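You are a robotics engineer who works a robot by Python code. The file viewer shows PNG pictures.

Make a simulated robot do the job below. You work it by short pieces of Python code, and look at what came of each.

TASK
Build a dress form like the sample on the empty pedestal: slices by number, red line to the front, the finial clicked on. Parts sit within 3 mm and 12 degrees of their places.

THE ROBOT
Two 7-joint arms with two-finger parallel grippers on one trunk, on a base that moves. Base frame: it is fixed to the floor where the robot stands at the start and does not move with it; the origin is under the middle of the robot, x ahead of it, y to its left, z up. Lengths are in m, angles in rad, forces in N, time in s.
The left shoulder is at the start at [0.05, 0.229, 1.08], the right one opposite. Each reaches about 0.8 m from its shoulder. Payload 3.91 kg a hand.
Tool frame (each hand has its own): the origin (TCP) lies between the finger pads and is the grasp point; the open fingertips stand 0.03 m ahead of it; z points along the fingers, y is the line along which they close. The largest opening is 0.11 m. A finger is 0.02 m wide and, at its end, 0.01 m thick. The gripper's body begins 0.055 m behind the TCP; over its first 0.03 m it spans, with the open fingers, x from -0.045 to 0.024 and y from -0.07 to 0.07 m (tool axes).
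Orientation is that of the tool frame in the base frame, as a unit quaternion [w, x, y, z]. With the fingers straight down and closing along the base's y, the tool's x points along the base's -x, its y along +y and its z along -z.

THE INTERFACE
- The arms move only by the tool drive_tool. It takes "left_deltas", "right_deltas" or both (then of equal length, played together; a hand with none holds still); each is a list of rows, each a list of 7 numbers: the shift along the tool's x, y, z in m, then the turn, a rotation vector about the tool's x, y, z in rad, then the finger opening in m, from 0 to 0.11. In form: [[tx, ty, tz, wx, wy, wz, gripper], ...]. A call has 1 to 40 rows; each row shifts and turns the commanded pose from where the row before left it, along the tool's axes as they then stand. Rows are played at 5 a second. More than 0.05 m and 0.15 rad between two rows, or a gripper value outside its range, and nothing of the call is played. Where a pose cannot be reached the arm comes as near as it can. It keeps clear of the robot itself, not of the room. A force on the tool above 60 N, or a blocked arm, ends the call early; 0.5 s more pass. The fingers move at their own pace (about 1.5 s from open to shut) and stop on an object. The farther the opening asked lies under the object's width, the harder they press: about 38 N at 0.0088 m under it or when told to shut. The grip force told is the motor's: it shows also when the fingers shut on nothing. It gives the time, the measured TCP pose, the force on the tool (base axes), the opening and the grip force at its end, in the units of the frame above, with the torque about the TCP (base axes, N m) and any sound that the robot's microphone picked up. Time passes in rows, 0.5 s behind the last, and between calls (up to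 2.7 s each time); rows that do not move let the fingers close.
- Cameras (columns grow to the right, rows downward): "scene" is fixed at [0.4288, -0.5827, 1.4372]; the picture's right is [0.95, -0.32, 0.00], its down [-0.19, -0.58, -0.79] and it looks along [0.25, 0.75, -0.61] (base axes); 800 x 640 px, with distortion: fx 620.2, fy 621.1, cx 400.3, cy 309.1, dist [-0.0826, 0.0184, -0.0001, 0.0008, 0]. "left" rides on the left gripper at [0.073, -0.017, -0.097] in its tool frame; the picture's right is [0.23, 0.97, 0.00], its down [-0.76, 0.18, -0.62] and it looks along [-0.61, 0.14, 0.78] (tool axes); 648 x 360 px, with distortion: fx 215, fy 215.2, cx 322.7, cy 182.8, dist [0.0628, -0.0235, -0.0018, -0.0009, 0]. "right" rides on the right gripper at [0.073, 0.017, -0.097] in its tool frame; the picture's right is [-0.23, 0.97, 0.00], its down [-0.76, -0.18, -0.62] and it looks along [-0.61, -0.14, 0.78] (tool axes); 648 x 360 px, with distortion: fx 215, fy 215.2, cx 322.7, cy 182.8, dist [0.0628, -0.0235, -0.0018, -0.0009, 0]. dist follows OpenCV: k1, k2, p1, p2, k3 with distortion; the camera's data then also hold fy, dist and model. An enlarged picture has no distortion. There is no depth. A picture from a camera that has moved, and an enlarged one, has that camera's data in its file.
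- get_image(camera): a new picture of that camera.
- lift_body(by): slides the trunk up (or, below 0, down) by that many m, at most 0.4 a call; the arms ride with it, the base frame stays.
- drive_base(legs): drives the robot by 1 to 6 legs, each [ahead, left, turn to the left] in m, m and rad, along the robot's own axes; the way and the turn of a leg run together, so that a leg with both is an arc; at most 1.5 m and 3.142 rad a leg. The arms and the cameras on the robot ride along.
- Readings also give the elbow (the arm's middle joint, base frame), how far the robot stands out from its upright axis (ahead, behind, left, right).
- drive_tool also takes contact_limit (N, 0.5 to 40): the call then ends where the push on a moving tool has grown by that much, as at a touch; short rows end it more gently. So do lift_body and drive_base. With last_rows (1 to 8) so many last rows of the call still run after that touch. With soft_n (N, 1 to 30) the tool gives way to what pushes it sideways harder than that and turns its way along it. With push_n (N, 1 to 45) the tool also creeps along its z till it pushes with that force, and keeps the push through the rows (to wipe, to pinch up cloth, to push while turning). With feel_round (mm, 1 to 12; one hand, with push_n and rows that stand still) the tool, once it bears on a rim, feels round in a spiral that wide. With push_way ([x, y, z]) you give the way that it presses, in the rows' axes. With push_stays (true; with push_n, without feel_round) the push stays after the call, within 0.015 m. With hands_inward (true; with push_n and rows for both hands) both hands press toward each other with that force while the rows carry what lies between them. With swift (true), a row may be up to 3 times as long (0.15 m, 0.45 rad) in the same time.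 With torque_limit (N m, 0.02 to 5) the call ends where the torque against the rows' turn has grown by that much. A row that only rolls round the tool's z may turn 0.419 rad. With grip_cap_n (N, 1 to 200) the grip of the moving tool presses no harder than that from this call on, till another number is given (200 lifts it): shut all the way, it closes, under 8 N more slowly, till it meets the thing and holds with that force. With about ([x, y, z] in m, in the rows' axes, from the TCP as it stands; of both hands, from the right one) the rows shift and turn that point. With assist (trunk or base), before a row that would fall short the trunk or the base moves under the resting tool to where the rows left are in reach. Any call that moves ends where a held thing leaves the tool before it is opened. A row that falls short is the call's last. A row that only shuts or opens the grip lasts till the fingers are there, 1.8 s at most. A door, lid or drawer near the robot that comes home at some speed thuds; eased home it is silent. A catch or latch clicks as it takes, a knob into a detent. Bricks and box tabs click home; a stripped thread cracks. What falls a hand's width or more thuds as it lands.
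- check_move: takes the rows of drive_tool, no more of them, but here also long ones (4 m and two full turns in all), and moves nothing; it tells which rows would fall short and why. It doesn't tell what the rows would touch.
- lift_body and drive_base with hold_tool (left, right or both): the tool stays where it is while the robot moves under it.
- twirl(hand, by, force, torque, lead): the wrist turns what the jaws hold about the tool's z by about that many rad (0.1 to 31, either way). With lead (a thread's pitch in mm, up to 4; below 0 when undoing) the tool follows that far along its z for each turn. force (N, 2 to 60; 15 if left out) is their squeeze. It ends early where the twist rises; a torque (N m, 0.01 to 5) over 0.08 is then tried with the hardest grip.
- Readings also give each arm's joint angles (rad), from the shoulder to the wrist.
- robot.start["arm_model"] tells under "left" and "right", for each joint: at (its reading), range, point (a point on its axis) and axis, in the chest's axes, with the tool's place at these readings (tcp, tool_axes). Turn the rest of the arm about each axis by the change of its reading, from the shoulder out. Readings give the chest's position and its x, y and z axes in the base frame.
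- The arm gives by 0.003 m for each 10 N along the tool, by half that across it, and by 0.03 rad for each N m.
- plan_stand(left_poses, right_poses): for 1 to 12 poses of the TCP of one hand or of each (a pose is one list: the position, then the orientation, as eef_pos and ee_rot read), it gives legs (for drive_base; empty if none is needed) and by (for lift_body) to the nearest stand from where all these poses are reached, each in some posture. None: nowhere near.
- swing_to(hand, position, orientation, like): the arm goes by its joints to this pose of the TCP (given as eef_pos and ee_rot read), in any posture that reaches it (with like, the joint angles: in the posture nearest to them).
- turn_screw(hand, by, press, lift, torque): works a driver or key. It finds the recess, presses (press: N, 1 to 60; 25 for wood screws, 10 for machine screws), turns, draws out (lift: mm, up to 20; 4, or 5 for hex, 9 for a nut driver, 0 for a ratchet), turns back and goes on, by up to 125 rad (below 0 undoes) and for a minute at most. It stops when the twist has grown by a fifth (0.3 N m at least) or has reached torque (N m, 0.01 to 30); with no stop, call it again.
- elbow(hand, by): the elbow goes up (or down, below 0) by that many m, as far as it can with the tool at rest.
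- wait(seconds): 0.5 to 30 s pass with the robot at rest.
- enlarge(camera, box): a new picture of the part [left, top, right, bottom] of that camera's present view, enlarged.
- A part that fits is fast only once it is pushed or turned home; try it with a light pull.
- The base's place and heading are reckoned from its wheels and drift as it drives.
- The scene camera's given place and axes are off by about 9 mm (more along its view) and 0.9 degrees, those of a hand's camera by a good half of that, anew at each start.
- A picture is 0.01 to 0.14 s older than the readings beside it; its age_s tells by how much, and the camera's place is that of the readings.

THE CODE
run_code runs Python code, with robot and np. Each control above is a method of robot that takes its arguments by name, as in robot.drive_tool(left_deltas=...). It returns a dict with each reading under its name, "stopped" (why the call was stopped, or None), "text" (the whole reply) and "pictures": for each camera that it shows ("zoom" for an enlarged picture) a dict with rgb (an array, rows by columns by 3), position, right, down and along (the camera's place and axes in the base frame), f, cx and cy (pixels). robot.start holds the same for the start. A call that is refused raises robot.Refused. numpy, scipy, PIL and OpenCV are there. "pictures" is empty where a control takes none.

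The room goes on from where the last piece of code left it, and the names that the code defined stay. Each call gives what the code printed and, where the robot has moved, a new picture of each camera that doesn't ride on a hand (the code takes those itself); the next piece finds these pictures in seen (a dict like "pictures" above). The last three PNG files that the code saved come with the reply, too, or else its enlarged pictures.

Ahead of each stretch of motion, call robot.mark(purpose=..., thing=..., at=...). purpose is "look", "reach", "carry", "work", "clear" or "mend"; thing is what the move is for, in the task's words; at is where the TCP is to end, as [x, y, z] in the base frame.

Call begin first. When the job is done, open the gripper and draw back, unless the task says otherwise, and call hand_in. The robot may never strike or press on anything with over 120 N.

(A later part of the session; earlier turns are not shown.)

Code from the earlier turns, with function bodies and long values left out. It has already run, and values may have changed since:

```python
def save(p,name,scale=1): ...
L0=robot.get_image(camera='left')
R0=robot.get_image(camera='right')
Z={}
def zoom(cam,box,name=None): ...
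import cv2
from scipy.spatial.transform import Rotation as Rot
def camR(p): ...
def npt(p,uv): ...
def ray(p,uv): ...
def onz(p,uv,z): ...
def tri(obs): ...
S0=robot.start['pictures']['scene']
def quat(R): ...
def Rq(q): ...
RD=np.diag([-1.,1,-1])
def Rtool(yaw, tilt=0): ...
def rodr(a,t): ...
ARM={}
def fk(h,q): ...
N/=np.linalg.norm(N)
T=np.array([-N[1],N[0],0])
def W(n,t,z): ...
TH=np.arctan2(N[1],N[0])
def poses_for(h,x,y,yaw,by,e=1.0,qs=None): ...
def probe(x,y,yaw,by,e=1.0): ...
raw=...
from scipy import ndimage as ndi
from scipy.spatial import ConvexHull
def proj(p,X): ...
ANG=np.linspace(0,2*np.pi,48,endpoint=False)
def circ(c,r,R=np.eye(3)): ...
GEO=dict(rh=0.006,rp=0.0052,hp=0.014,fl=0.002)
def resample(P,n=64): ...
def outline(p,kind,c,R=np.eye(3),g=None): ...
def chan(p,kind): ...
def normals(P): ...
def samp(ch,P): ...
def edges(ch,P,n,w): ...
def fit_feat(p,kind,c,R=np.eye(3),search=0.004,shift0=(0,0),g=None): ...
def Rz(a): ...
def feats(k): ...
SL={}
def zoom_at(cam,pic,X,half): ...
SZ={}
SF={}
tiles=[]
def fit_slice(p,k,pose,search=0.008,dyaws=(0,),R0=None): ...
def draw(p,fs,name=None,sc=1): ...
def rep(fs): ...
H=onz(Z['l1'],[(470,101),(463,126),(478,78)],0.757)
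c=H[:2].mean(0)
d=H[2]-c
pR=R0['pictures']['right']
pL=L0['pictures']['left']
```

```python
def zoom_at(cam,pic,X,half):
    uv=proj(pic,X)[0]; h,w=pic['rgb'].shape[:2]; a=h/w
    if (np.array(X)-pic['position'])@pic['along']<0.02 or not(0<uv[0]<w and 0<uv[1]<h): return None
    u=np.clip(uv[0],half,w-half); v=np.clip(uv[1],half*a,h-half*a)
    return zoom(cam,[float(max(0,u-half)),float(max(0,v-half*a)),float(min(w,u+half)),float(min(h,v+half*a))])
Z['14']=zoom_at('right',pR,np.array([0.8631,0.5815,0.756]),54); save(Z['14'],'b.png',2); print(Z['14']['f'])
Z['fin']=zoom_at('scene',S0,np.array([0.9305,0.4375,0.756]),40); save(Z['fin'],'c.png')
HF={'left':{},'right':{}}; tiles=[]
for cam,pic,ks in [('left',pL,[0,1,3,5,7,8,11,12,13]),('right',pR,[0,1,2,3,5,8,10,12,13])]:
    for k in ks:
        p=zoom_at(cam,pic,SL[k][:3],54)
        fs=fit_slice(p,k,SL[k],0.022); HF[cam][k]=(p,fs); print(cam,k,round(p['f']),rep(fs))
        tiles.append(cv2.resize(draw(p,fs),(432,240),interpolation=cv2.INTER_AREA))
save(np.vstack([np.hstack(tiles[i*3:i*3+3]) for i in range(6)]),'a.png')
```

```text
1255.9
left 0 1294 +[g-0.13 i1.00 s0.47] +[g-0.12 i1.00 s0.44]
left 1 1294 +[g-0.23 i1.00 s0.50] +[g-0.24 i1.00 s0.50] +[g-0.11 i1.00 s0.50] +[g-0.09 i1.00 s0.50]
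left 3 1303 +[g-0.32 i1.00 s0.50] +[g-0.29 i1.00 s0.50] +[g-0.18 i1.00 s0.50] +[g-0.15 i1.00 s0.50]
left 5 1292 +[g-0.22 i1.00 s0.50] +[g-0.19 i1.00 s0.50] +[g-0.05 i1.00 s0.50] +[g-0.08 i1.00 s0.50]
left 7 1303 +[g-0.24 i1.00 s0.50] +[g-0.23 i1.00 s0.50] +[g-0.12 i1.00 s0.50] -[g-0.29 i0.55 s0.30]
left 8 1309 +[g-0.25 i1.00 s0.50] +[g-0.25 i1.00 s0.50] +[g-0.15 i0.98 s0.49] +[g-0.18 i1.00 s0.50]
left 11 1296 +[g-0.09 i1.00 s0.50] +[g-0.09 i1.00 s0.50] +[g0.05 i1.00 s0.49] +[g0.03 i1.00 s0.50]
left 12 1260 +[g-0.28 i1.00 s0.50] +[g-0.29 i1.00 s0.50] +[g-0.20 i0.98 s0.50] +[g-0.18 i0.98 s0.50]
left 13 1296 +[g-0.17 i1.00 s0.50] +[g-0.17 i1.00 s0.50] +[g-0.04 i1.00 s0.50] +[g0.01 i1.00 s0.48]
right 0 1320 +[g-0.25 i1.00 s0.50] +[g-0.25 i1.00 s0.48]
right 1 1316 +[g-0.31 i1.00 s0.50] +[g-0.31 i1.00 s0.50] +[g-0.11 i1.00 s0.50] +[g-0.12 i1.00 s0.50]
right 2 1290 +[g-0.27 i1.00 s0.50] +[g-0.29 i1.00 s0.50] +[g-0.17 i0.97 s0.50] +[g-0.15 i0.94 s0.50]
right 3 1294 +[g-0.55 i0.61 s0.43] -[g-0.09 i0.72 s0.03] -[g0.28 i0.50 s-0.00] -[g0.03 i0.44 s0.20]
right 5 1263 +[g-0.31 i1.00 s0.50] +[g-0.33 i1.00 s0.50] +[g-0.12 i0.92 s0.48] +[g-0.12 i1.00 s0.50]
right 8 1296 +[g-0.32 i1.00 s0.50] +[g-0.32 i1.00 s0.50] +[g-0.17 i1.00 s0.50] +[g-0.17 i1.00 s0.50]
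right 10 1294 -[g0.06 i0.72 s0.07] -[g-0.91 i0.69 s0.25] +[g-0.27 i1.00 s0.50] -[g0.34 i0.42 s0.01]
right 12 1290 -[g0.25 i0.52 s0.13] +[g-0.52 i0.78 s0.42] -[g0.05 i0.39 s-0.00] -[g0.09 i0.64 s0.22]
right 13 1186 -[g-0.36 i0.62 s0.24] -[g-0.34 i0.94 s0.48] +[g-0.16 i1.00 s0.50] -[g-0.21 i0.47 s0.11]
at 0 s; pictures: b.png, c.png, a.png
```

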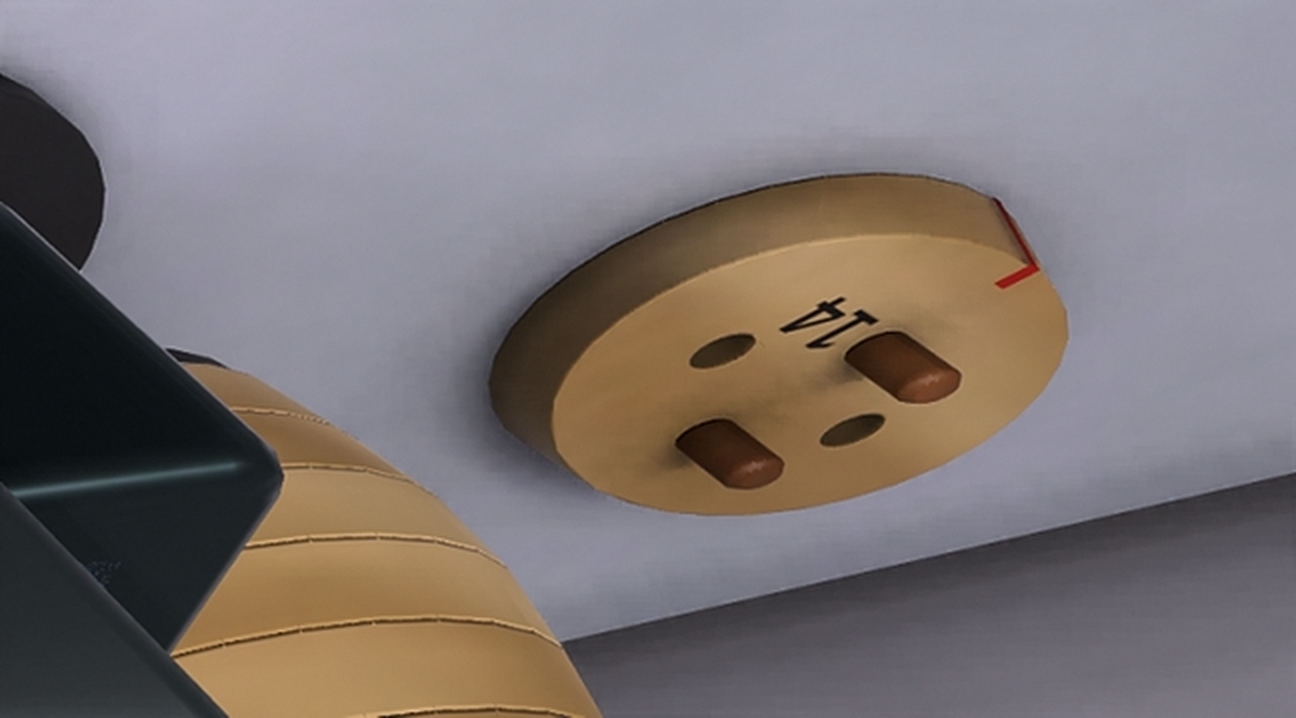

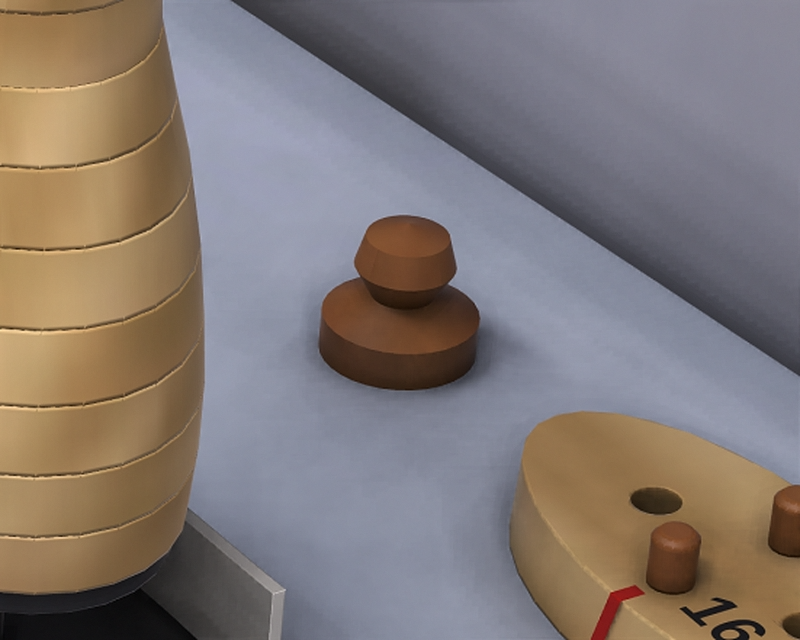

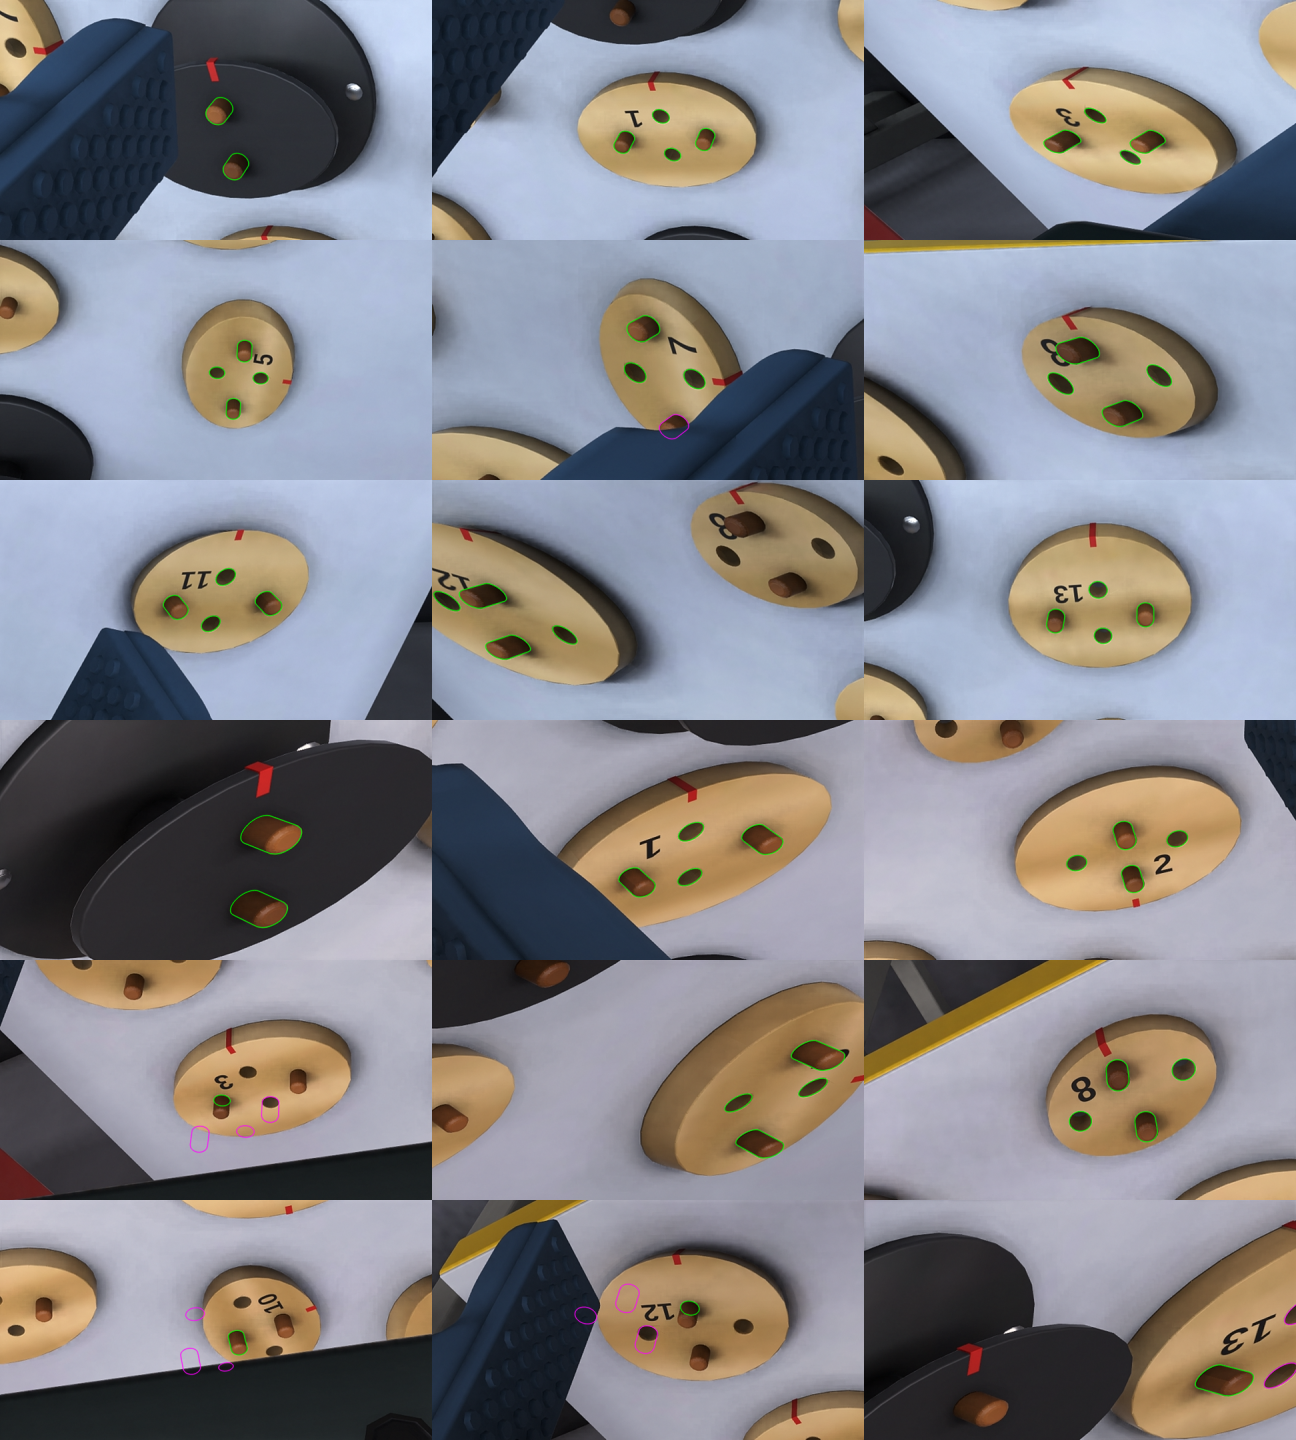

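```python
import copy
PAR={}; PRI={}; VIEWS=[]; OBS=[]
def addpar(key,val,sig,mean=None):
    PAR[key]=np.array(val,float); PRI[key]=(np.array(val if mean is None else mean,float),np.array(sig,float)*np.ones(len(val)))
addpar(('cam','scene'),np.zeros(6),[0.012]*3+[0.008,0.008,0.014])
for h in ['left','right']: addpar(('cam',h),np.zeros(6),[0.007]*3+[0.004,0.004,0.007])
addpar(('stand',0),np.zeros(3),1e-5)
def rv(v):
    t=np.linalg.norm(v); return np.eye(3) if t<1e-12 else rodr(np.array(v)/t,t)
def rz(a): c,s=np.cos(a),np.sin(a); return np.array([[c,-s,0],[s,c,0],[0,0,1.]])
PIV=np.array([0.525,0.32,0])
def standT(s,P=None):
    d=(P or PAR)[('stand',s)]; R=rz(d[2]); return R, PIV+np.array([d[0],d[1],0])-R@PIV   # odometry -> world
def addview(cam,p,stand):
    i=len(VIEWS); VIEWS.append(dict(cam=cam,pos=np.array(p['position']),R=Rot.from_matrix(camR(p)).as_matrix(),stand=stand))
    if cam!='scene': addpar(('view',i),np.zeros(6),[0.001]*3+[0.0003]*3)
    return i
def viewpose(i,P=None):
    P=P or PAR; v=VIEWS[i]; c=P[('cam',v['cam'])]
    if v['cam']=='scene': return v['pos']+v['R']@c[3:], v['R']@rv(c[:3])
    c=c+P[('view',i)]; pos=v['pos']+v['R']@c[3:]; R=v['R']@rv(c[:3]); Rs,ts=standT(v['stand'],P)
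    return Rs@pos+ts,Rs@R
def corr(p,i):
    q={k:v for k,v in p.items()}; pos,R=viewpose(i); q.update(position=pos,right=R[:,0],down=R[:,1],along=R[:,2]); return q
def addobs(i,p,fs,key,w=1.0):
    g=[f for f in fs if f['good']]
    if not g: return
    loc=np.array([feats(f['k'])[f['j']][1]+np.array([0,0,0 if f['kind']=='hole' else GEO['hp']/2]) for f in g])
    OBS.append(dict(v=i,key=key,loc=loc,n=npt(p,[f['uv'] for f in g])[:,:2],sig=(0.00025 if VIEWS[i]['cam']=='scene' else 0.0006)/w))
def objT(key,P=None):
    a=(P or PAR)[key]; R=rz(a[3])
    if len(a)>4: R=rv([a[4],a[5],0])@R
    return R,a[:3]
def ores(o,P,vp=None):
    pos,R=vp or viewpose(o['v'],P); Ro,t=objT(o['key'],P); c=(o['loc']@Ro.T+t-pos)@R
    return ((c[:,:2]/c[:,2:]-o['n'])/o['sig']).ravel()
def deps(o):
    v=VIEWS[o['v']]; d=[('cam',v['cam']),o['key']]
    if v['cam']!='scene': d+=[('view',o['v']),('stand',v['stand'])]
    return d
def solve(free=None,iters=6,verbose=True):
    obs=[o for o in OBS if free is None or any(d in free for d in deps(o))]
    keys=[k for k in PAR if (free is None or k in free)]; off={};n=0
    for k in keys: off[k]=n; n+=len(PAR[k])
    for it in range(iters):
        H=np.zeros((n,n)); g=np.zeros(n); rs=[]
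        for k in keys:
            m,s=PRI[k]; ix=np.arange(off[k],off[k]+len(m)); H[ix,ix]+=1/s**2; g[ix]+=(PAR[k]-m)/s**2
        for o in obs:
            r=ores(o,PAR); rs.append(r); J=[];ix=[]
            for d in deps(o):
                if d not in off: continue
                for j in range(len(PAR[d])):
                    PAR[d][j]+=1e-6; J.append((ores(o,PAR)-r)/1e-6); PAR[d][j]-=1e-6; ix.append(off[d]+j)
            J=np.array(J).T; w=1/np.sqrt(1+(r/3)**2) if it>1 else np.ones(len(r))
            H[np.ix_(ix,ix)]+=J.T@(J*w[:,None]); g[ix]+=J.T@(w*r)
        dx=-np.linalg.solve(H,g)
        for k in keys: PAR[k]+=dx[off[k]:off[k]+len(PAR[k])]
        if it>2 and np.abs(dx).max()<2e-6: break
    C=np.linalg.inv(H); SD={k:np.sqrt(np.diag(C))[off[k]:off[k]+len(PAR[k])] for k in keys}
    if verbose:
        r=np.concatenate([ores(o,PAR) for o in obs]); print('rms %.2f max %.1f n %d'%(np.sqrt(np.mean(r**2)),np.abs(r).max(),len(r)))
    return SD
def showcal(SD):
    for k in PAR:
        if k[0] in('cam','stand') and k in SD: print(k,np.round(PAR[k]*1e3,2),'+-',np.round(SD[k]*1e3,2))
for k in SL: addpar(('t',k),SL[k],[0.05,0.05,0.003 if k else 0.02,0.3])
vS=addview('scene',S0,0); vL=addview('left',pL,0); vR=addview('right',pR,0)
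for k in SF: addobs(vS,SZ[k],SF[k],('t',k))
for k,(p,fs) in HF['left'].items(): addobs(vL,p,fs,('t',k))
for k,(p,fs) in HF['right'].items():
    if k not in (3,10,12,13): addobs(vR,p,fs,('t',k))
SD=solve(); showcal(SD)
for k in (3,10,12,13):
    p=corr(HF['right'][k][0],vR); fs=fit_slice(p,k,PAR[('t',k)],0.006); print(k,rep(fs)); addobs(vR,p,fs,('t',k))
p=corr(Z['14'],vR); H=onz(p,[(361,175),(426,215),(508,138)],0.757); c=H[:2].mean(0); d=H[2]-c; SL[14]=np.r_[c,np.arctan2(d[1],d[0])]
addpar(('t',14),SL[14],[0.05,0.05,0.003,0.3]); fs=fit_slice(p,14,SL[14],0.004); print(rep(fs)); addobs(vR,p,fs,('t',14))
SD=solve(); showcal(SD)
for k in range(19): a=PAR[('t',k)]; print(k,a[:3],'n,t= %.3f %.3f'%(a[:3]@N,a[:3]@T),'%.1f'%np.degrees(a[3]),np.round(SD[('t',k)]*1e3,1))
for o in OBS: print(VIEWS[o['v']]['cam'][0],o['key'][1],np.round(ores(o,PAR),1))
```

```text
rms 0.13 max 0.4 n 232
('cam', 'scene') [  7.55   4.3  -12.49  -3.07  -3.39  15.38] +- [2.02 3.52 2.98 4.06 2.6  2.92]
('cam', 'left') [ 7.98 -3.87 -1.96  2.13  2.9  11.2 ] +- [2.63 3.18 3.41 2.77 2.65 2.46]
('cam', 'right') [-1.8  -0.06 -3.43 -7.59 -2.59 -4.93] +- [2.51 3.14 3.43 2.76 2.4  2.29]
('stand', 0) [-0. -0. -0.] +- [0.01 0.01 0.01]
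3 +[g-0.23 i1.00 s0.50] +[g-0.22 i1.00 s0.50] +[g-0.11 i1.00 s0.50] +[g-0.07 i1.00 s0.50]
10 +[g-0.22 i1.00 s0.50] +[g-0.24 i0.78 s0.36] +[g-0.09 i1.00 s0.50] +[g-0.08 i1.00 s0.50]
12 +[g-0.23 i1.00 s0.50] +[g-0.21 i1.00 s0.50] +[g-0.09 i1.00 s0.50] +[g-0.09 i1.00 s0.50]
13 -[g-0.14 i0.61 s0.25] -[g-0.20 i0.92 s0.48] +[g-0.09 i1.00 s0.50] -[g-0.35 i0.38 s0.09]
+[g-0.24 i1.00 s0.50] +[g-0.24 i1.00 s0.50] +[g-0.05 i1.00 s0.50] +[g-0.07 i1.00 s0.50]
rms 0.14 max 0.5 n 266
('cam', 'scene') [  7.43   4.53 -12.62  -3.33  -3.54  15.29] +- [1.87 3.45 2.89 3.98 2.52 2.85]
('cam', 'left') [ 7.98 -3.54 -1.89  2.02  2.91 11.09] +- [2.42 3.06 3.39 2.75 2.62 2.42]
('cam', 'right') [-1.64 -0.12 -3.43 -7.51 -2.56 -4.89] +- [2.21 3.   3.38 2.74 2.37 2.23]
('stand', 0) [-0. -0. -0.] +- [0.01 0.01 0.01]
0 [0.5274 0.3246 0.8032] n,t= 0.592 0.181 -165.0 [3.2 2.8 0.9 7. ]
1 [0.6564 0.3403 0.7571] n,t= 0.721 0.164 -164.3 [3.2 3.  0.9 6. ]
2 [0.6332 0.0804 0.7568] n,t= 0.633 -0.082 5.1 [3.1 3.  0.9 6.2]
3 [ 0.719  -0.0879  0.7568] n,t= 0.674 -0.266 -166.8 [3.2 3.2 1.  5.6]
4 [0.8968 0.0745 0.7572] n,t= 0.887 -0.154 -87.7 [3.6 4.3 2.5 8.3]
5 [0.6747 0.5209 0.757 ] n,t= 0.784 0.334 94.1 [3.5 3.1 1.  5.8]
6 [ 1.0016 -0.0481  0.7572] n,t= 0.957 -0.299 -47.6 [3.9 4.3 2.6 6.9]
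7 [0.5306 0.1849 0.7571] n,t= 0.560 0.045 96.8 [3.1 2.9 0.9 7. ]
8 [0.5327 0.0265 0.757 ] n,t= 0.522 -0.109 -162.6 [3.1 2.9 1.  5.2]
9 [0.9929 0.2259 0.7571] n,t= 1.018 -0.032 -77.7 [3.9 5.  2.7 9.1]
10 [0.7637 0.0616 0.7569] n,t= 0.755 -0.133 108.3 [3.1 3.2 0.9 6.5]
11 [0.4705 0.7631 0.7571] n,t= 0.648 0.620 -164.0 [4.1 3.3 2.3 8.4]
12 [ 0.6054 -0.1309  0.7567] n,t= 0.553 -0.279 172.4 [3.3 3.  1.  5.2]
13 [0.5411 0.4873 0.7571] n,t= 0.646 0.335 -162.3 [3.4 2.9 1.  6.5]
14 [0.8689 0.582  0.7571] n,t= 0.988 0.344 139.5 [4.9 4.9 2.2 7.5]
15 [0.8084 0.1838 0.7571] n,t= 0.829 -0.026 -78.6 [3.4 4.5 2.6 8.8]
16 [0.9656 0.3539 0.7571] n,t= 1.024 0.099 -170.1 [4.  5.4 2.7 9.7]
17 [1.0094 0.1065 0.7572] n,t= 1.004 -0.151 -168.1 [3.9 4.7 2.6 8.7]
18 [ 0.8676 -0.0717  0.7572] n,t= 0.822 -0.288 27.7 [3.6 4.  2.4 9.2]
s 1 [ 0.  -0.1  0.  -0.2 -0.1 -0.2 -0.  -0.2]
s 2 [-0.   0.2 -0.1  0.1 -0.1  0.1 -0.  -0. ]
s 3 [-0.   0.1 -0.1  0.  -0.  -0.1  0.  -0.1]
s 4 [ 0.   0.1  0.   0.  -0.  -0.1 -0.  -0. ]
s 5 [0.2 0.2 0.3 0.2 0.1 0.1 0.1 0.1]
s 6 [-0.1 -0.1  0.2 -0.  -0.2  0.3  0.1 -0.2]
s 7 [-0.1  0.2 -0.1  0.2 -0.  -0.1 -0.2 -0.1]
s 8 [ 0.   0.2  0.1  0.3  0.3 -0.3  0.3 -0.4]
s 9 [-0.   0.   0.   0.1  0.  -0.1 -0.   0. ]
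s 10 [ 0.  -0.   0.   0.   0.  -0.2  0.1 -0.3]
s 12 [-0.1 -0.2 -0.   0.1 -0.   0.1 -0.1  0.1]
s 13 [-0.  -0.  -0.1  0.  -0.3 -0.2 -0.2 -0.1]
s 15 [ 0.   0.1  0.1  0.1 -0.1 -0.1 -0.  -0.1]
s 16 [ 0.   0.1 -0.   0.1 -0.  -0.1  0.  -0.1]
s 17 [ 0.   0.1 -0.  -0.  -0.  -0.1  0.1  0. ]
s 18 [ 0.   0.1 -0.1  0.   0.  -0.1]
s 0 [ 0.1  0.1 -0.1  0.1]
l 0 [-0.   0.3 -0.1  0.1]
l 1 [ 0.1 -0.   0.1 -0.1  0.  -0.2  0.1 -0.2]
l 3 [ 0.   0.2  0.1  0.1 -0.2  0.2  0.   0.1]
l 5 [-0.1 -0.2 -0.  -0.1 -0.  -0.1 -0.1 -0.2]
l 7 [ 0.1  0.2 -0.   0.2 -0.1  0.1]
l 8 [-0.1 -0.3  0.2 -0.3 -0.2 -0.  -0.1  0. ]
l 11 [ 0.  -0.  -0.   0.1  0.  -0.  -0.  -0. ]
l 12 [ 0.3  0.1  0.5  0.1 -0.3 -0.2 -0.3 -0.1]
l 13 [ 0.   0.1  0.   0.2  0.1 -0.   0.1  0. ]
r 0 [ 0.  -0.1  0.  -0.1]
r 1 [-0.2  0.  -0.2  0.1  0.  -0.  -0.  -0. ]
r 2 [-0.1  0.1  0.1  0.3  0.2  0.1  0.2 -0. ]
r 5 [-0.  -0.   0.1  0.2  0.2 -0.2  0.2  0.2]
r 8 [-0.1 -0.2 -0.2 -0.4  0.1  0.   0.3  0.2]
r 3 [-0.  -0.1 -0.  -0.1 -0.1 -0.1 -0.  -0.1]
r 10 [-0.  -0.2 -0.1 -0.1 -0.2 -0.1 -0.1 -0.1]
r 12 [ 0.2  0.2 -0.   0.2 -0.  -0.  -0.1  0.3]
r 13 [-0.3  0. ]
r 14 [-0.  -0.1 -0.1 -0.  -0.  -0.1  0.1  0.1]
at 0 s; pictures: none, as the robot has not moved
```

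```python
st=robot.start
def tool(st,h): return np.array(st[h+'_eef_pos']),Rq(st[h+'_ee_rot'])
FZ={}
tiles=[]
for h,pic,vi in [('left',pL,vL),('right',pR,vR)]:
    t,R=tool(st,h); print(h,R.T@(pic['position']-t), (R.T@camR(pic)).T.ravel())
    row=[]
    for s in [-1,1]:
        p=zoom_at(h,pic,t+R@np.array([0,s*0.055,0.02]),54); FZ[h,s]=p; im=p['rgb'].copy()
        im=(255*(im/255.)**0.6).astype(np.uint8)
        for q,col in [(p,(255,0,0)),(corr(p,vi),(0,255,0))]:
            C=np.array([[-0.01,s*0.055,0.0],[-0.01,s*0.055,0.03],[0.01,s*0.055,0.03],[0.01,s*0.055,0.0],[0.01,s*0.055,0.03],[0.01,s*0.065,0.03]])
            cv2.polylines(im,[(proj(q,C@R.T+t)*16).astype(np.int32)],False,col,1,cv2.LINE_AA,4)
        row.append(im)
    tiles.append(np.hstack(row))
save(np.vstack(tiles),'a.png')
```

```text
left [ 0.0741 -0.0177 -0.0967] [ 0.2268  0.974   0.0008 -0.7613  0.1778 -0.6236 -0.6075  0.1408  0.7817]
right [ 0.0731  0.0171 -0.0988] [-0.2268  0.9739  0.0007 -0.7613 -0.1768 -0.6238 -0.6075 -0.142   0.7816]
at 0 s; pictures: a.png
```

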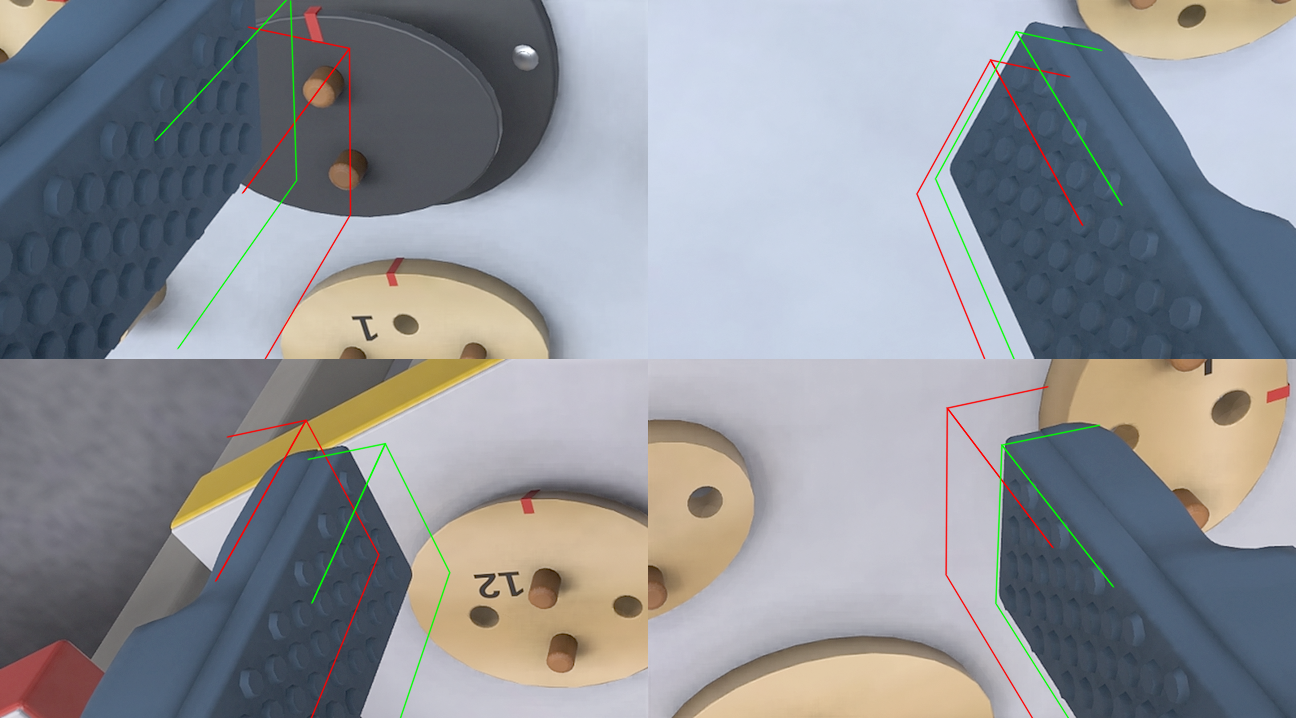

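```python
print(L0.keys())
cS=corr(S0,vS)
def nt(X): X=np.atleast_2d(X); return np.c_[X@N,X@T,X[:,2]]
def zat(p,uv,xy):
    o,d=ray(p,uv); s=((np.array(xy)[:2]-o[:2])@d[:,:2].T)/np.sum(d[:,:2]**2,1); return o+d*s[:,None]
# thickness from red line on slices 15, 1, 4
for z,top,bot in [('g',(451,149),(459,199)),('b',(492,378),(494,403)),('c',(416,596),(414,618)),('e',(447,276),(443,303))]:
    p=corr(Z[z],vS); a=onz(p,top,0.757)[0]; print('side',zat(p,bot,a)-a)
print('edge',nt(onz(cS,[(238,371),(325,497),(410,620),(372,154),(550,272),(735,394)],0.739)))
# sample
p=corr(Z['a'],vS)
e=onz(p,[(296,556),(461,552),(378,597)],0.747); print('sample base',nt(e)); SC=(e[0]+e[1])/2; print(nt(SC),np.linalg.norm(e[0]-e[1]))
print('profile',nt(zat(p,[(402,57),(400,87),(373,100),(428,100),(373,150),(332,175),(456,198),(467,270),(334,270),(340,350),(437,370),(317,450),(446,480),(378,500)],SC)))
print('card',nt(onz(p,[(467,560)],0.739)))
p=corr(Z['n'],vS); e=onz(p,[(260,412),(492,410),(375,484)],0.739); NC=(e[0]+e[1])/2; print('neck',NC,nt(NC),np.linalg.norm(e[0]-e[1]), zat(p,[(273,272),(476,272),(374,232),(350,270),(397,270)],NC))
p=corr(Z['fin'],vS); e=onz(p,[(319,346),(476,352)],0.739); FC=(e[0]+e[1])/2; print('fin',FC,nt(FC),np.linalg.norm(e[0]-e[1]), zat(p,[(320,310),(480,318),(354,262),(457,267),(365,235),(452,238),(370,290),(437,293)],FC))
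a=zoom('scene',[395,80,475,144],'a.png')
b=zoom('scene',[660,300,800,412],'b.png')
```

```text
dict_keys(['stopped', 'text', 'taken', 'pictures'])
side [[ 0.0036 -0.002  -0.0189]]
side [[ 0.0002 -0.     -0.013 ]]
side [[ 0.001  -0.0008 -0.013 ]]
side [[-0.0003  0.0001 -0.0138]]
edge [[ 0.4603  0.1075  0.739 ]
 [ 0.4682 -0.1867  0.739 ]
 [ 0.4718 -0.386   0.739 ]
 [ 1.0988  0.7538  0.739 ]
 [ 1.1041  0.0535  0.739 ]
 [ 1.114  -0.368   0.739 ]]
sample base [[0.8192 0.1892 0.747 ]
 [0.9273 0.1287 0.747 ]
 [0.8412 0.1139 0.747 ]]
[[0.8732 0.159  0.747 ]] 0.1238676252777101
profile [[0.8731 0.1591 1.1138]
 [0.8728 0.1593 1.0955]
 [0.8595 0.1687 1.0869]
 [0.887  0.1485 1.0881]
 [0.8604 0.1681 1.0552]
 [0.839  0.1821 1.0384]
 [0.9036 0.1348 1.026 ]
 [0.9115 0.1279 0.9773]
 [0.8413 0.1806 0.9733]
 [0.8459 0.1777 0.9146]
 [0.9    0.1379 0.9024]
 [0.8336 0.1853 0.8356]
 [0.9089 0.1302 0.8151]
 [0.8713 0.1604 0.7944]]
card [[0.9323 0.127  0.739 ]]
neck [0.6564 0.2175 0.739 ] [[0.69   0.0451 0.739 ]] 0.03998525471425263 [[0.6398 0.2219 0.7704]
 [0.6728 0.2124 0.7698]
 [0.6564 0.2175 0.7785]
 [0.6524 0.2186 0.7703]
 [0.66   0.2164 0.7702]]
fin [0.9483 0.4774 0.739 ] [[1.0379 0.2231 0.739 ]] 0.03405289587599127 [[0.9325 0.4849 0.7473]
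 [0.9634 0.4696 0.7486]
 [0.9383 0.4822 0.7597]
 [0.9581 0.4724 0.7606]
 [0.9399 0.4814 0.7666]
 [0.9566 0.4732 0.7676]
 [0.9419 0.4805 0.7531]
 [0.9548 0.4741 0.7538]]
at 0 s; pictures: a.png, b.png
```

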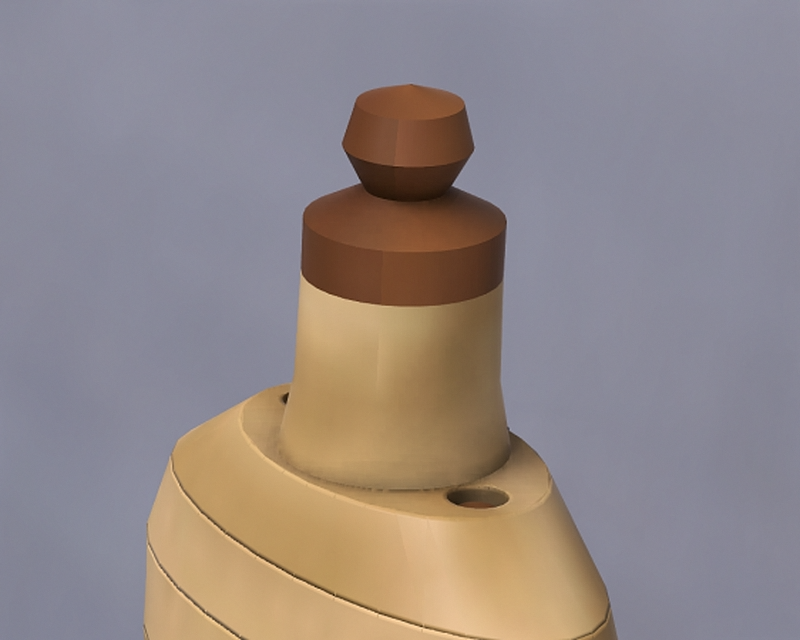

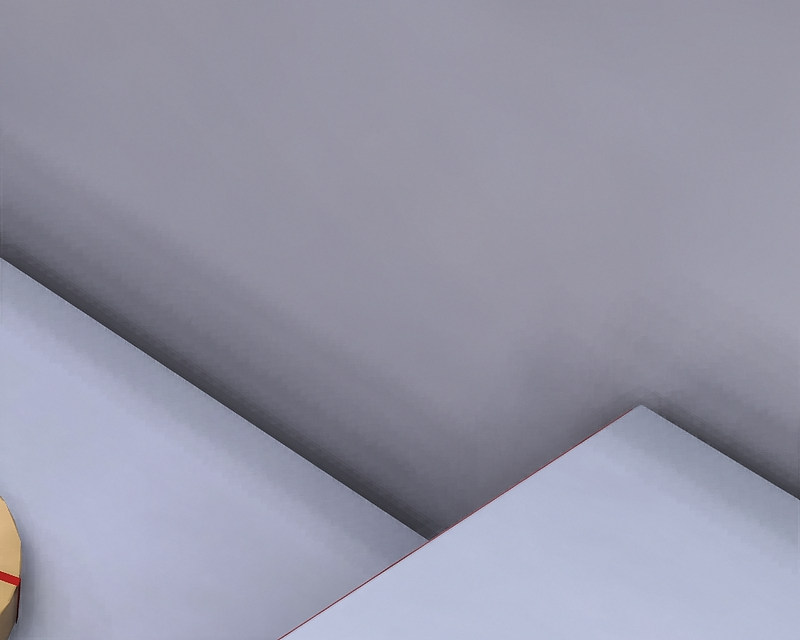

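```python
for uv in [(772,373),(424,607)]:
    for z in [0.78,0.82,0.86,0.9]: print(uv,nt(onz(cS,uv,z)))
def probe(x,y,yaw,by,e=0.8):
    qs=[[1.57-e/2,0.1,0,e,0,0,0],[2.0,0.3,0,e,0,0,0],[0.3,1.3,0,e,0,0,0]]
    r=robot.plan_stand(right_poses=poses_for('right',x,y,yaw,by,e,qs),left_poses=poses_for('left',x,y,yaw,by,e,qs))
    lg=r.get('legs')
    if not lg: return 'None'
    return '(%.3f,%.3f,%d,%.1f)'%(lg[0][0],lg[0][1],round(np.degrees(lg[-1][2])),r.get('by'))
for yd in [30,45,60,75,-15,-30]:
  for (x,y) in [(0.225,0.15),(0.225,0.225),(0.3,0),(0.3,0.075),(0.3,0.15)]:
    print(yd,'n=%.3f'%(np.array([x,y])@N[:2]),x,y,[probe(x,y,np.radians(yd),by) for by in [-0.1,0,0.1]])
```

```text
(772, 373) [[ 1.1588 -0.3904  0.78  ]]
(772, 373) [[ 1.1044 -0.4068  0.82  ]]
(772, 373) [[ 1.05   -0.4233  0.86  ]]
(772, 373) [[ 0.9955 -0.4397  0.9   ]]
(424, 607) [[ 0.4807 -0.3982  0.78  ]]
(424, 607) [[ 0.4679 -0.4142  0.82  ]]
(424, 607) [[ 0.4552 -0.4302  0.86  ]]
(424, 607) [[ 0.4424 -0.4461  0.9   ]]
30 n=0.256 0.225 0.15 ['(0.225,0.150,30,-0.1)', 'None', 'None']
30 n=0.274 0.225 0.225 ['(0.225,0.225,30,-0.1)', 'None', 'None']
30 n=0.290 0.3 0 ['(0.300,0.000,30,-0.1)', 'None', 'None']
30 n=0.309 0.3 0.075 ['(0.300,0.075,30,-0.1)', 'None', 'None']
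30 n=0.328 0.3 0.15 ['None', 'None', 'None']
45 n=0.256 0.225 0.15 ['None', 'None', 'None']
45 n=0.274 0.225 0.225 ['None', 'None', 'None']
45 n=0.290 0.3 0 ['None', 'None', 'None']
45 n=0.309 0.3 0.075 ['None', 'None', 'None']
45 n=0.328 0.3 0.15 ['None', 'None', 'None']
60 n=0.256 0.225 0.15 ['(0.225,0.150,60,-0.1)', 'None', 'None']
60 n=0.274 0.225 0.225 ['None', 'None', 'None']
60 n=0.290 0.3 0 ['None', 'None', 'None']
60 n=0.309 0.3 0.075 ['None', 'None', 'None']
60 n=0.328 0.3 0.15 ['None', 'None', 'None']
75 n=0.256 0.225 0.15 ['None', 'None', 'None']
75 n=0.274 0.225 0.225 ['None', 'None', 'None']
75 n=0.290 0.3 0 ['None', 'None', 'None']
75 n=0.309 0.3 0.075 ['None', 'None', 'None']
75 n=0.328 0.3 0.15 ['None', 'None', 'None']
-15 n=0.256 0.225 0.15 ['(0.225,0.150,-15,-0.1)', 'None', 'None']
-15 n=0.274 0.225 0.225 ['(0.225,0.225,-15,-0.1)', 'None', 'None']
-15 n=0.290 0.3 0 ['None', 'None', 'None']
-15 n=0.309 0.3 0.075 ['None', 'None', 'None']
-15 n=0.328 0.3 0.15 ['None', 'None', 'None']
-30 n=0.256 0.225 0.15 ['(0.225,0.150,-30,-0.1)', 'None', 'None']
-30 n=0.274 0.225 0.225 ['None', 'None', 'None']
-30 n=0.290 0.3 0 ['None', 'None', 'None']
-30 n=0.309 0.3 0.075 ['None', 'None', 'None']
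-30 n=0.328 0.3 0.15 ['None', 'None', 'None']
at 0 s; pictures: scene
```

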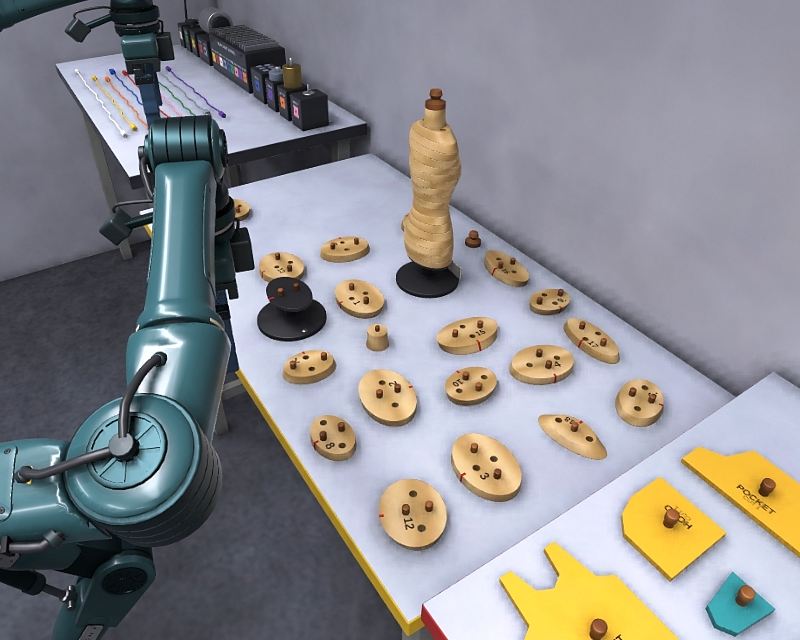

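```python
for yd in [15,30,60,90]:
  for (x,y) in [(0.075,0.15),(0.15,0.15),(0.225,0.0),(0.225,0.075),(0.225,0.15),(0.225,0.225),(0.3,0)]:
    print(yd,'n=%.3f'%(np.array([x,y])@N[:2]),x,y,[probe(x,y,np.radians(yd),by,0.85) for by in [-0.2,-0.1,0,0.1,0.2]])
```

```text
15 n=0.110 0.075 0.15 ['(0.225,0.225,15,-0.2)', '(0.225,0.225,15,-0.1)', '(0.225,0.225,15,0.0)', '(0.225,0.225,15,0.1)', '(0.225,0.225,15,0.2)']
15 n=0.183 0.15 0.15 ['(0.300,0.150,15,-0.1)', '(0.300,0.150,15,-0.1)', '(0.225,0.150,15,0.0)', '(0.225,0.150,15,0.1)', '(0.225,0.150,15,0.2)']
15 n=0.218 0.225 0.0 ['(0.300,0.000,15,-0.2)', '(0.300,0.000,15,-0.1)', '(0.300,0.000,15,0.0)', '(0.300,0.000,15,0.1)', '(0.300,0.000,15,0.2)']
15 n=0.237 0.225 0.075 ['(0.300,0.075,15,-0.2)', '(0.300,0.075,15,-0.1)', '(0.225,0.075,15,0.0)', '(0.225,0.075,15,0.1)', '(0.225,0.075,15,0.2)']
15 n=0.256 0.225 0.15 ['(0.225,0.150,15,-0.2)', '(0.300,0.150,15,-0.1)', '(0.225,0.150,15,0.0)', '(0.225,0.150,15,0.1)', '(0.225,0.150,15,0.2)']
15 n=0.274 0.225 0.225 ['(0.225,0.225,15,-0.2)', '(0.225,0.225,15,-0.1)', '(0.225,0.225,15,0.0)', '(0.225,0.225,15,0.1)', '(0.225,0.225,15,0.2)']
15 n=0.290 0.3 0 ['(0.300,0.000,15,-0.2)', '(0.300,0.000,15,-0.1)', '(0.300,0.000,15,0.0)', '(0.300,0.000,15,0.1)', '(0.300,0.000,15,0.2)']
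30 n=0.110 0.075 0.15 ['(0.225,0.225,30,-0.2)', '(0.225,0.225,30,-0.1)', '(0.225,0.225,15,0.0)', '(0.225,0.225,15,0.1)', '(0.225,0.225,15,0.2)']
30 n=0.183 0.15 0.15 ['(0.225,0.225,30,-0.1)', '(0.225,0.225,30,-0.1)', '(0.225,0.225,15,0.0)', '(0.225,0.225,15,0.1)', '(0.225,0.225,15,0.2)']
30 n=0.218 0.225 0.0 ['(0.300,0.075,30,-0.1)', '(0.300,0.075,30,-0.1)', '(0.225,0.000,30,0.0)', '(0.225,0.000,30,0.1)', '(0.225,0.000,30,0.2)']
30 n=0.237 0.225 0.075 ['(0.225,0.075,30,-0.2)', '(0.300,0.150,15,-0.1)', '(0.225,0.075,30,0.0)', '(0.225,0.075,30,0.1)', '(0.225,0.075,30,0.2)']
30 n=0.256 0.225 0.15 ['(0.225,0.150,30,-0.2)', '(0.225,0.150,30,-0.1)', 'None', 'None', 'None']
30 n=0.274 0.225 0.225 ['(0.225,0.225,30,-0.2)', '(0.225,0.225,30,-0.1)', 'None', 'None', 'None']
30 n=0.290 0.3 0 ['(0.300,0.000,30,-0.2)', '(0.300,0.000,30,-0.1)', 'None', 'None', 'None']
60 n=0.110 0.075 0.15 ['(0.150,0.300,60,-0.2)', '(0.150,0.300,60,-0.1)', '(0.150,0.225,60,0.0)', '(0.150,0.300,30,0.1)', '(0.150,0.300,30,0.2)']
60 n=0.183 0.15 0.15 ['(0.225,0.300,30,-0.2)', '(0.225,0.300,30,-0.1)', '(0.150,0.225,60,0.0)', '(0.150,0.150,60,0.1)', '(0.150,0.150,60,0.2)']
60 n=0.218 0.225 0.0 ['(0.225,0.075,60,-0.2)', '(0.225,0.075,60,-0.1)', 'None', 'None', 'None']
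60 n=0.237 0.225 0.075 ['(0.225,0.150,60,-0.2)', '(0.225,0.150,60,-0.1)', 'None', 'None', 'None']
60 n=0.256 0.225 0.15 ['(0.225,0.150,60,-0.2)', '(0.225,0.150,60,-0.1)', 'None', 'None', 'None']
60 n=0.274 0.225 0.225 ['None', 'None', 'None', 'None', 'None']
60 n=0.290 0.3 0 ['None', 'None', 'None', 'None', 'None']
90 n=0.110 0.075 0.15 ['(0.075,0.375,90,-0.2)', '(0.075,0.375,90,-0.1)', '(0.075,0.375,90,0.0)', '(0.075,0.375,90,0.1)', '(0.075,0.375,90,0.2)']
90 n=0.183 0.15 0.15 ['(0.150,0.375,90,-0.2)', '(0.150,0.375,90,-0.1)', '(0.150,0.300,90,0.0)', '(0.150,0.225,90,0.2)', '(0.150,0.225,90,0.2)']
90 n=0.218 0.225 0.0 ['(0.225,0.150,90,-0.2)', '(0.225,0.150,90,-0.1)', '(0.225,0.150,90,-0.1)', '(0.225,0.000,90,0.1)', '(0.225,0.000,90,0.2)']
90 n=0.237 0.225 0.075 ['(0.225,0.150,90,-0.1)', '(0.225,0.150,90,-0.1)', 'None', 'None', 'None']
90 n=0.256 0.225 0.15 ['(0.225,0.150,90,-0.2)', '(0.225,0.150,90,-0.1)', 'None', 'None', 'None']
90 n=0.274 0.225 0.225 ['None', 'None', 'None', 'None', 'None']
90 n=0.290 0.3 0 ['None', 'None', 'None', 'None', 'None']
at 0 s; pictures: scene
```

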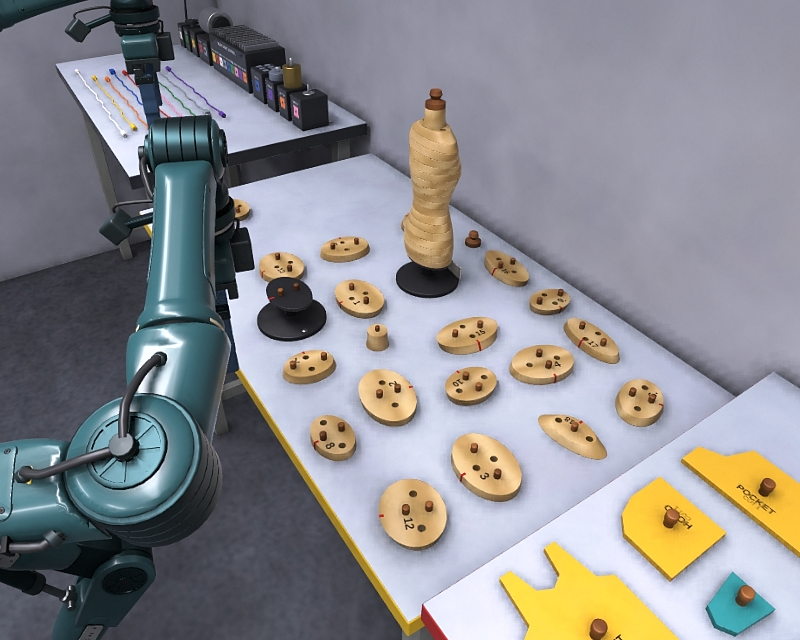

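```python
SH={'left':np.array([0.05,0.229,0]),'right':np.array([0.05,-0.229,0])}
def ik_all(h,p,R,sw):
    """p,R in chest frame; sw: elbow swivel (0 = out to the side, + up). analytic; keeps the start's wrist branch"""
    S=SH[h]; w=p-0.19*R[:,2]; d=w-S; L=np.linalg.norm(d)
    a=np.hypot(0.31,0.02); b=np.hypot(0.30,0.02)
    if L>a+b-1e-4 or L<0.2: return None
    u=d/L; sg=1 if h=='left' else -1
    out=sg*np.cross([0,0,1.],u); out/=np.linalg.norm(out); up=sg*np.cross(u,out)
    ca=(a*a+L*L-b*b)/(2*a*L); e=np.cos(sw)*out+np.sin(sw)*up
    q4=np.pi-np.arccos((a*a+b*b-L*L)/(2*a*b))+np.arctan2(0.02,0.31)+np.arctan2(0.02,0.30)
    al=np.arccos(ca)+np.arctan2(0.02,0.31)
    ua=np.cos(al)*u+np.sin(al)*e; xa=np.sin(al)*u-np.cos(al)*e
    Ru=np.stack([xa,np.cross(-ua,xa),-ua],1)
    s=AX[h]
    y,x,z=Rot.from_matrix(Ru).as_euler('YXZ')
    cands=[np.array([y*s[0],x*s[1],z*s[2]]),np.array([(y+np.pi)*s[0],(np.pi-x)*s[1],(z+np.pi)*s[2]])]
    Rf=Ru@rodr([0,1,0],q4*s[3]); z1,y1,z2=Rot.from_matrix(Rf.T@R@RD).as_euler('ZYZ')
    wr=np.array([z1*s[4],y1*s[5],z2*s[6]])
    if np.sign(wr[1])!=BR[h]: wr=np.array([wr[0]+np.pi,-wr[1],wr[2]+np.pi])
    res=[]
    for c in cands:
        q=(np.r_[c,q4,wr]+np.pi)%(2*np.pi)-np.pi; res.append(q)
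    return res
AX={}
for h in ARM:
    A=fk(h,np.zeros(7))[3]; print(h,np.round(A,2).tolist()); AX[h]=[np.sign(A[i,j]) for i,j in enumerate([1,0,2,1,2,1,2])]
BR={'left':-1,'right':1}
def margin(h,q): r=ARM[h]['rng']; return np.minimum(q-r[:,0],r[:,1]-q)
for h in ARM:
    p,R,P,_=fk(h,ARM[h]['at'])
    best=min([(np.abs(q-ARM[h]['at']).max(),sw,q) for sw in np.arange(-1.5,1.5,0.01) for q in ik_all(h,p,R,sw)],key=lambda x:x[0]); print(best)
def chestT(n,t,th,z=0.98): return rz(TH+np.radians(th)),W(n,t,z)
def swrange(h,stand,p,R,m=0.08):
    Rc,c=chestT(*stand); ok=[]
    for sw in np.arange(-60,91,10):
        r=ik_all(h,Rc.T@(p-c),Rc.T@R,np.radians(sw))
        if r and margin(h,r[0]).min()>m and r[0][3]>0.45: ok.append(sw)
    return ''.join('#' if s in ok else ('|' if s==0 else '.') for s in np.arange(-60,91,10))
ZP=0.803; DZ=0.014; FRONT=np.radians(195)
def table(stand,items):
    for k,h in items:
        a=PAR[('t',k)]
        for off in ([0,180] if k%2 else [90,270]):
            o=np.radians(off); pk=a[:3]+[0,0,0.0315]; pl=np.r_[PAR[('t',0)][:2],ZP+k*DZ+0.045]
            print('%2d %-5s psi pick %4.0f place %4.0f'%(k,h,(np.degrees(a[3]+o)+180)%360-180,(np.degrees(FRONT+o)+180)%360-180),swrange(h,stand,pk,Rtool(a[3]+o)),swrange(h,stand,pl,Rtool(FRONT+o)))
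table((0.21,0.08,0),[(1,'left'),(2,'right'),(2,'left'),(3,'right'),(5,'left'),(7,'right'),(7,'left'),(8,'right'),(10,'right'),(11,'left'),(12,'right'),(13,'left')])
```

```text
left [[0.0, -1.0, 0.0], [1.0, 0.0, -0.0], [0.0, -0.0, 1.0], [0.0, -1.0, -0.0], [-0.0, -0.0, 1.0], [0.0, -1.0, -0.0], [-0.0, -0.0, 1.0]]
right [[0.0, -1.0, 0.0], [-1.0, 0.0, 0.0], [-0.0, 0.0, -1.0], [-0.0, -1.0, -0.0], [-0.0, 0.0, -1.0], [0.0, -1.0, -0.0], [0.0, 0.0, -1.0]]
(np.float64(0.00461689077271904), np.float64(0.2000000000000015), array([-0.0459,  2.0622,  0.317 ,  1.6131,  2.0849, -1.7832,  0.1896]))
(np.float64(0.0026125523565880826), np.float64(-0.2499999999999989), array([ 1.5913,  0.1855, -1.2083,  1.6071, -1.5353,  1.936 , -1.7097]))
 1 left  psi pick -164 place -165 ...#########.... .....#######....
 1 left  psi pick   16 place   15 ...#########.... .....#######....
 2 right psi pick   95 place  -75 ....#######..... .....#########..
 2 right psi pick  -85 place  105 ....#######..... ......|....###..
 2 left  psi pick   95 place  -75 ...#######...... .....########...
 2 left  psi pick  -85 place  105 ...#######...... ......|.#####...
 3 right psi pick -167 place -165 ....#####....... .....#########..
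 3 right psi pick   13 place   15 ....#####....... .....#########..
 5 left  psi pick   94 place -165 ...########..... .....########...
 5 left  psi pick  -86 place   15 ...########..... .....########...
 7 right psi pick   97 place -165 ......|......#.. .....##########.
 7 right psi pick  -83 place   15 ....##########.. .....##########.
 7 left  psi pick   97 place -165 ......|....###.. ......#######...
 7 left  psi pick  -83 place   15 ....##########.. ......#######...
 8 right psi pick  -73 place  -75 ....######...... ......#########.
 8 right psi pick  107 place  105 ....######...... ......|...#####.
10 right psi pick -162 place  -75 ...########..... ......#########.
10 right psi pick   18 place  105 ...########..... ......|..######.
11 left  psi pick -164 place -165 ......|......... ......#######...
11 left  psi pick   16 place   15 ...#####........ ......#######...
12 right psi pick  -98 place  -75 ....###......... ......|########.
12 right psi pick   82 place  105 ....###......... ......|..######.
13 left  psi pick -162 place -165 ....######...... ......|######...
13 left  psi pick   18 place   15 ....######...... ......|######...
at 0 s; pictures: none, as the robot has not moved
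```

```python
K0=zoom('scene',[0,510,180,640])
a=PAR[('t',1)]
robot.mark(purpose='reach',thing='slice 1',at=[float(a[0]),float(a[1]),0.79])
r=robot.lift_body(by=-0.1); print(r['text']); ST=r
K1=zoom('scene',[0,460,260,640],'a.png')
for h in ['left','right']:
    p=robot.get_image(camera=h)['pictures'][h]; t,R=tool(r,h); print(h,R.T@(p['position']-t))
```

```text
t: 1.8
left_eef_pos: [0.3644, 0.462, 1.0145]
left_ee_rot: [0.0, -0.001, 1.0, 0.0]
left_ft_force: [0.1, 0.3, 0.4]
left_wrist_torque: [-0.01, 0.0, 0.01]
left_grip_width: 0.11
left_finger_force: 0.1
left_joint angles: [-0.047, 2.061, 0.321, 1.613, 2.084, -1.785, 0.19]
left_elbow: [0.0786, 0.5004, 1.1308]
right_eef_pos: [0.4176, 0.0065, 0.9131]
right_ee_rot: [0.0, 0.0, 1.0, 0.0]
right_ft_force: [0.0, -1.2, 0.0]
right_wrist_torque: [0.0, 0.01, -0.02]
right_grip_width: 0.1102
right_finger_force: 0.0
right_joint angles: [1.593, 0.187, -1.21, 1.607, -1.532, 1.936, -1.71]
right_elbow: [0.3543, -0.2669, 0.9956]
trunk travel left (down, up): [-0.2, 0.303]
robot x, y, heading: [0.0006, -0.002, -0.004]
stands out: [0.462, 0.295, 0.565, 0.33]
chest position: [0.0002, 0.0005, 0.9809]
chest axes: [[1.0, 0.0, 0.0], [0.0, 1.0, 0.0], [0.0, 0.0, 1.0]]
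left [ 0.0716 -0.0188 -0.0956]
right [ 0.0739  0.0156 -0.0969]
at 2 s; pictures: scene, a.png
```

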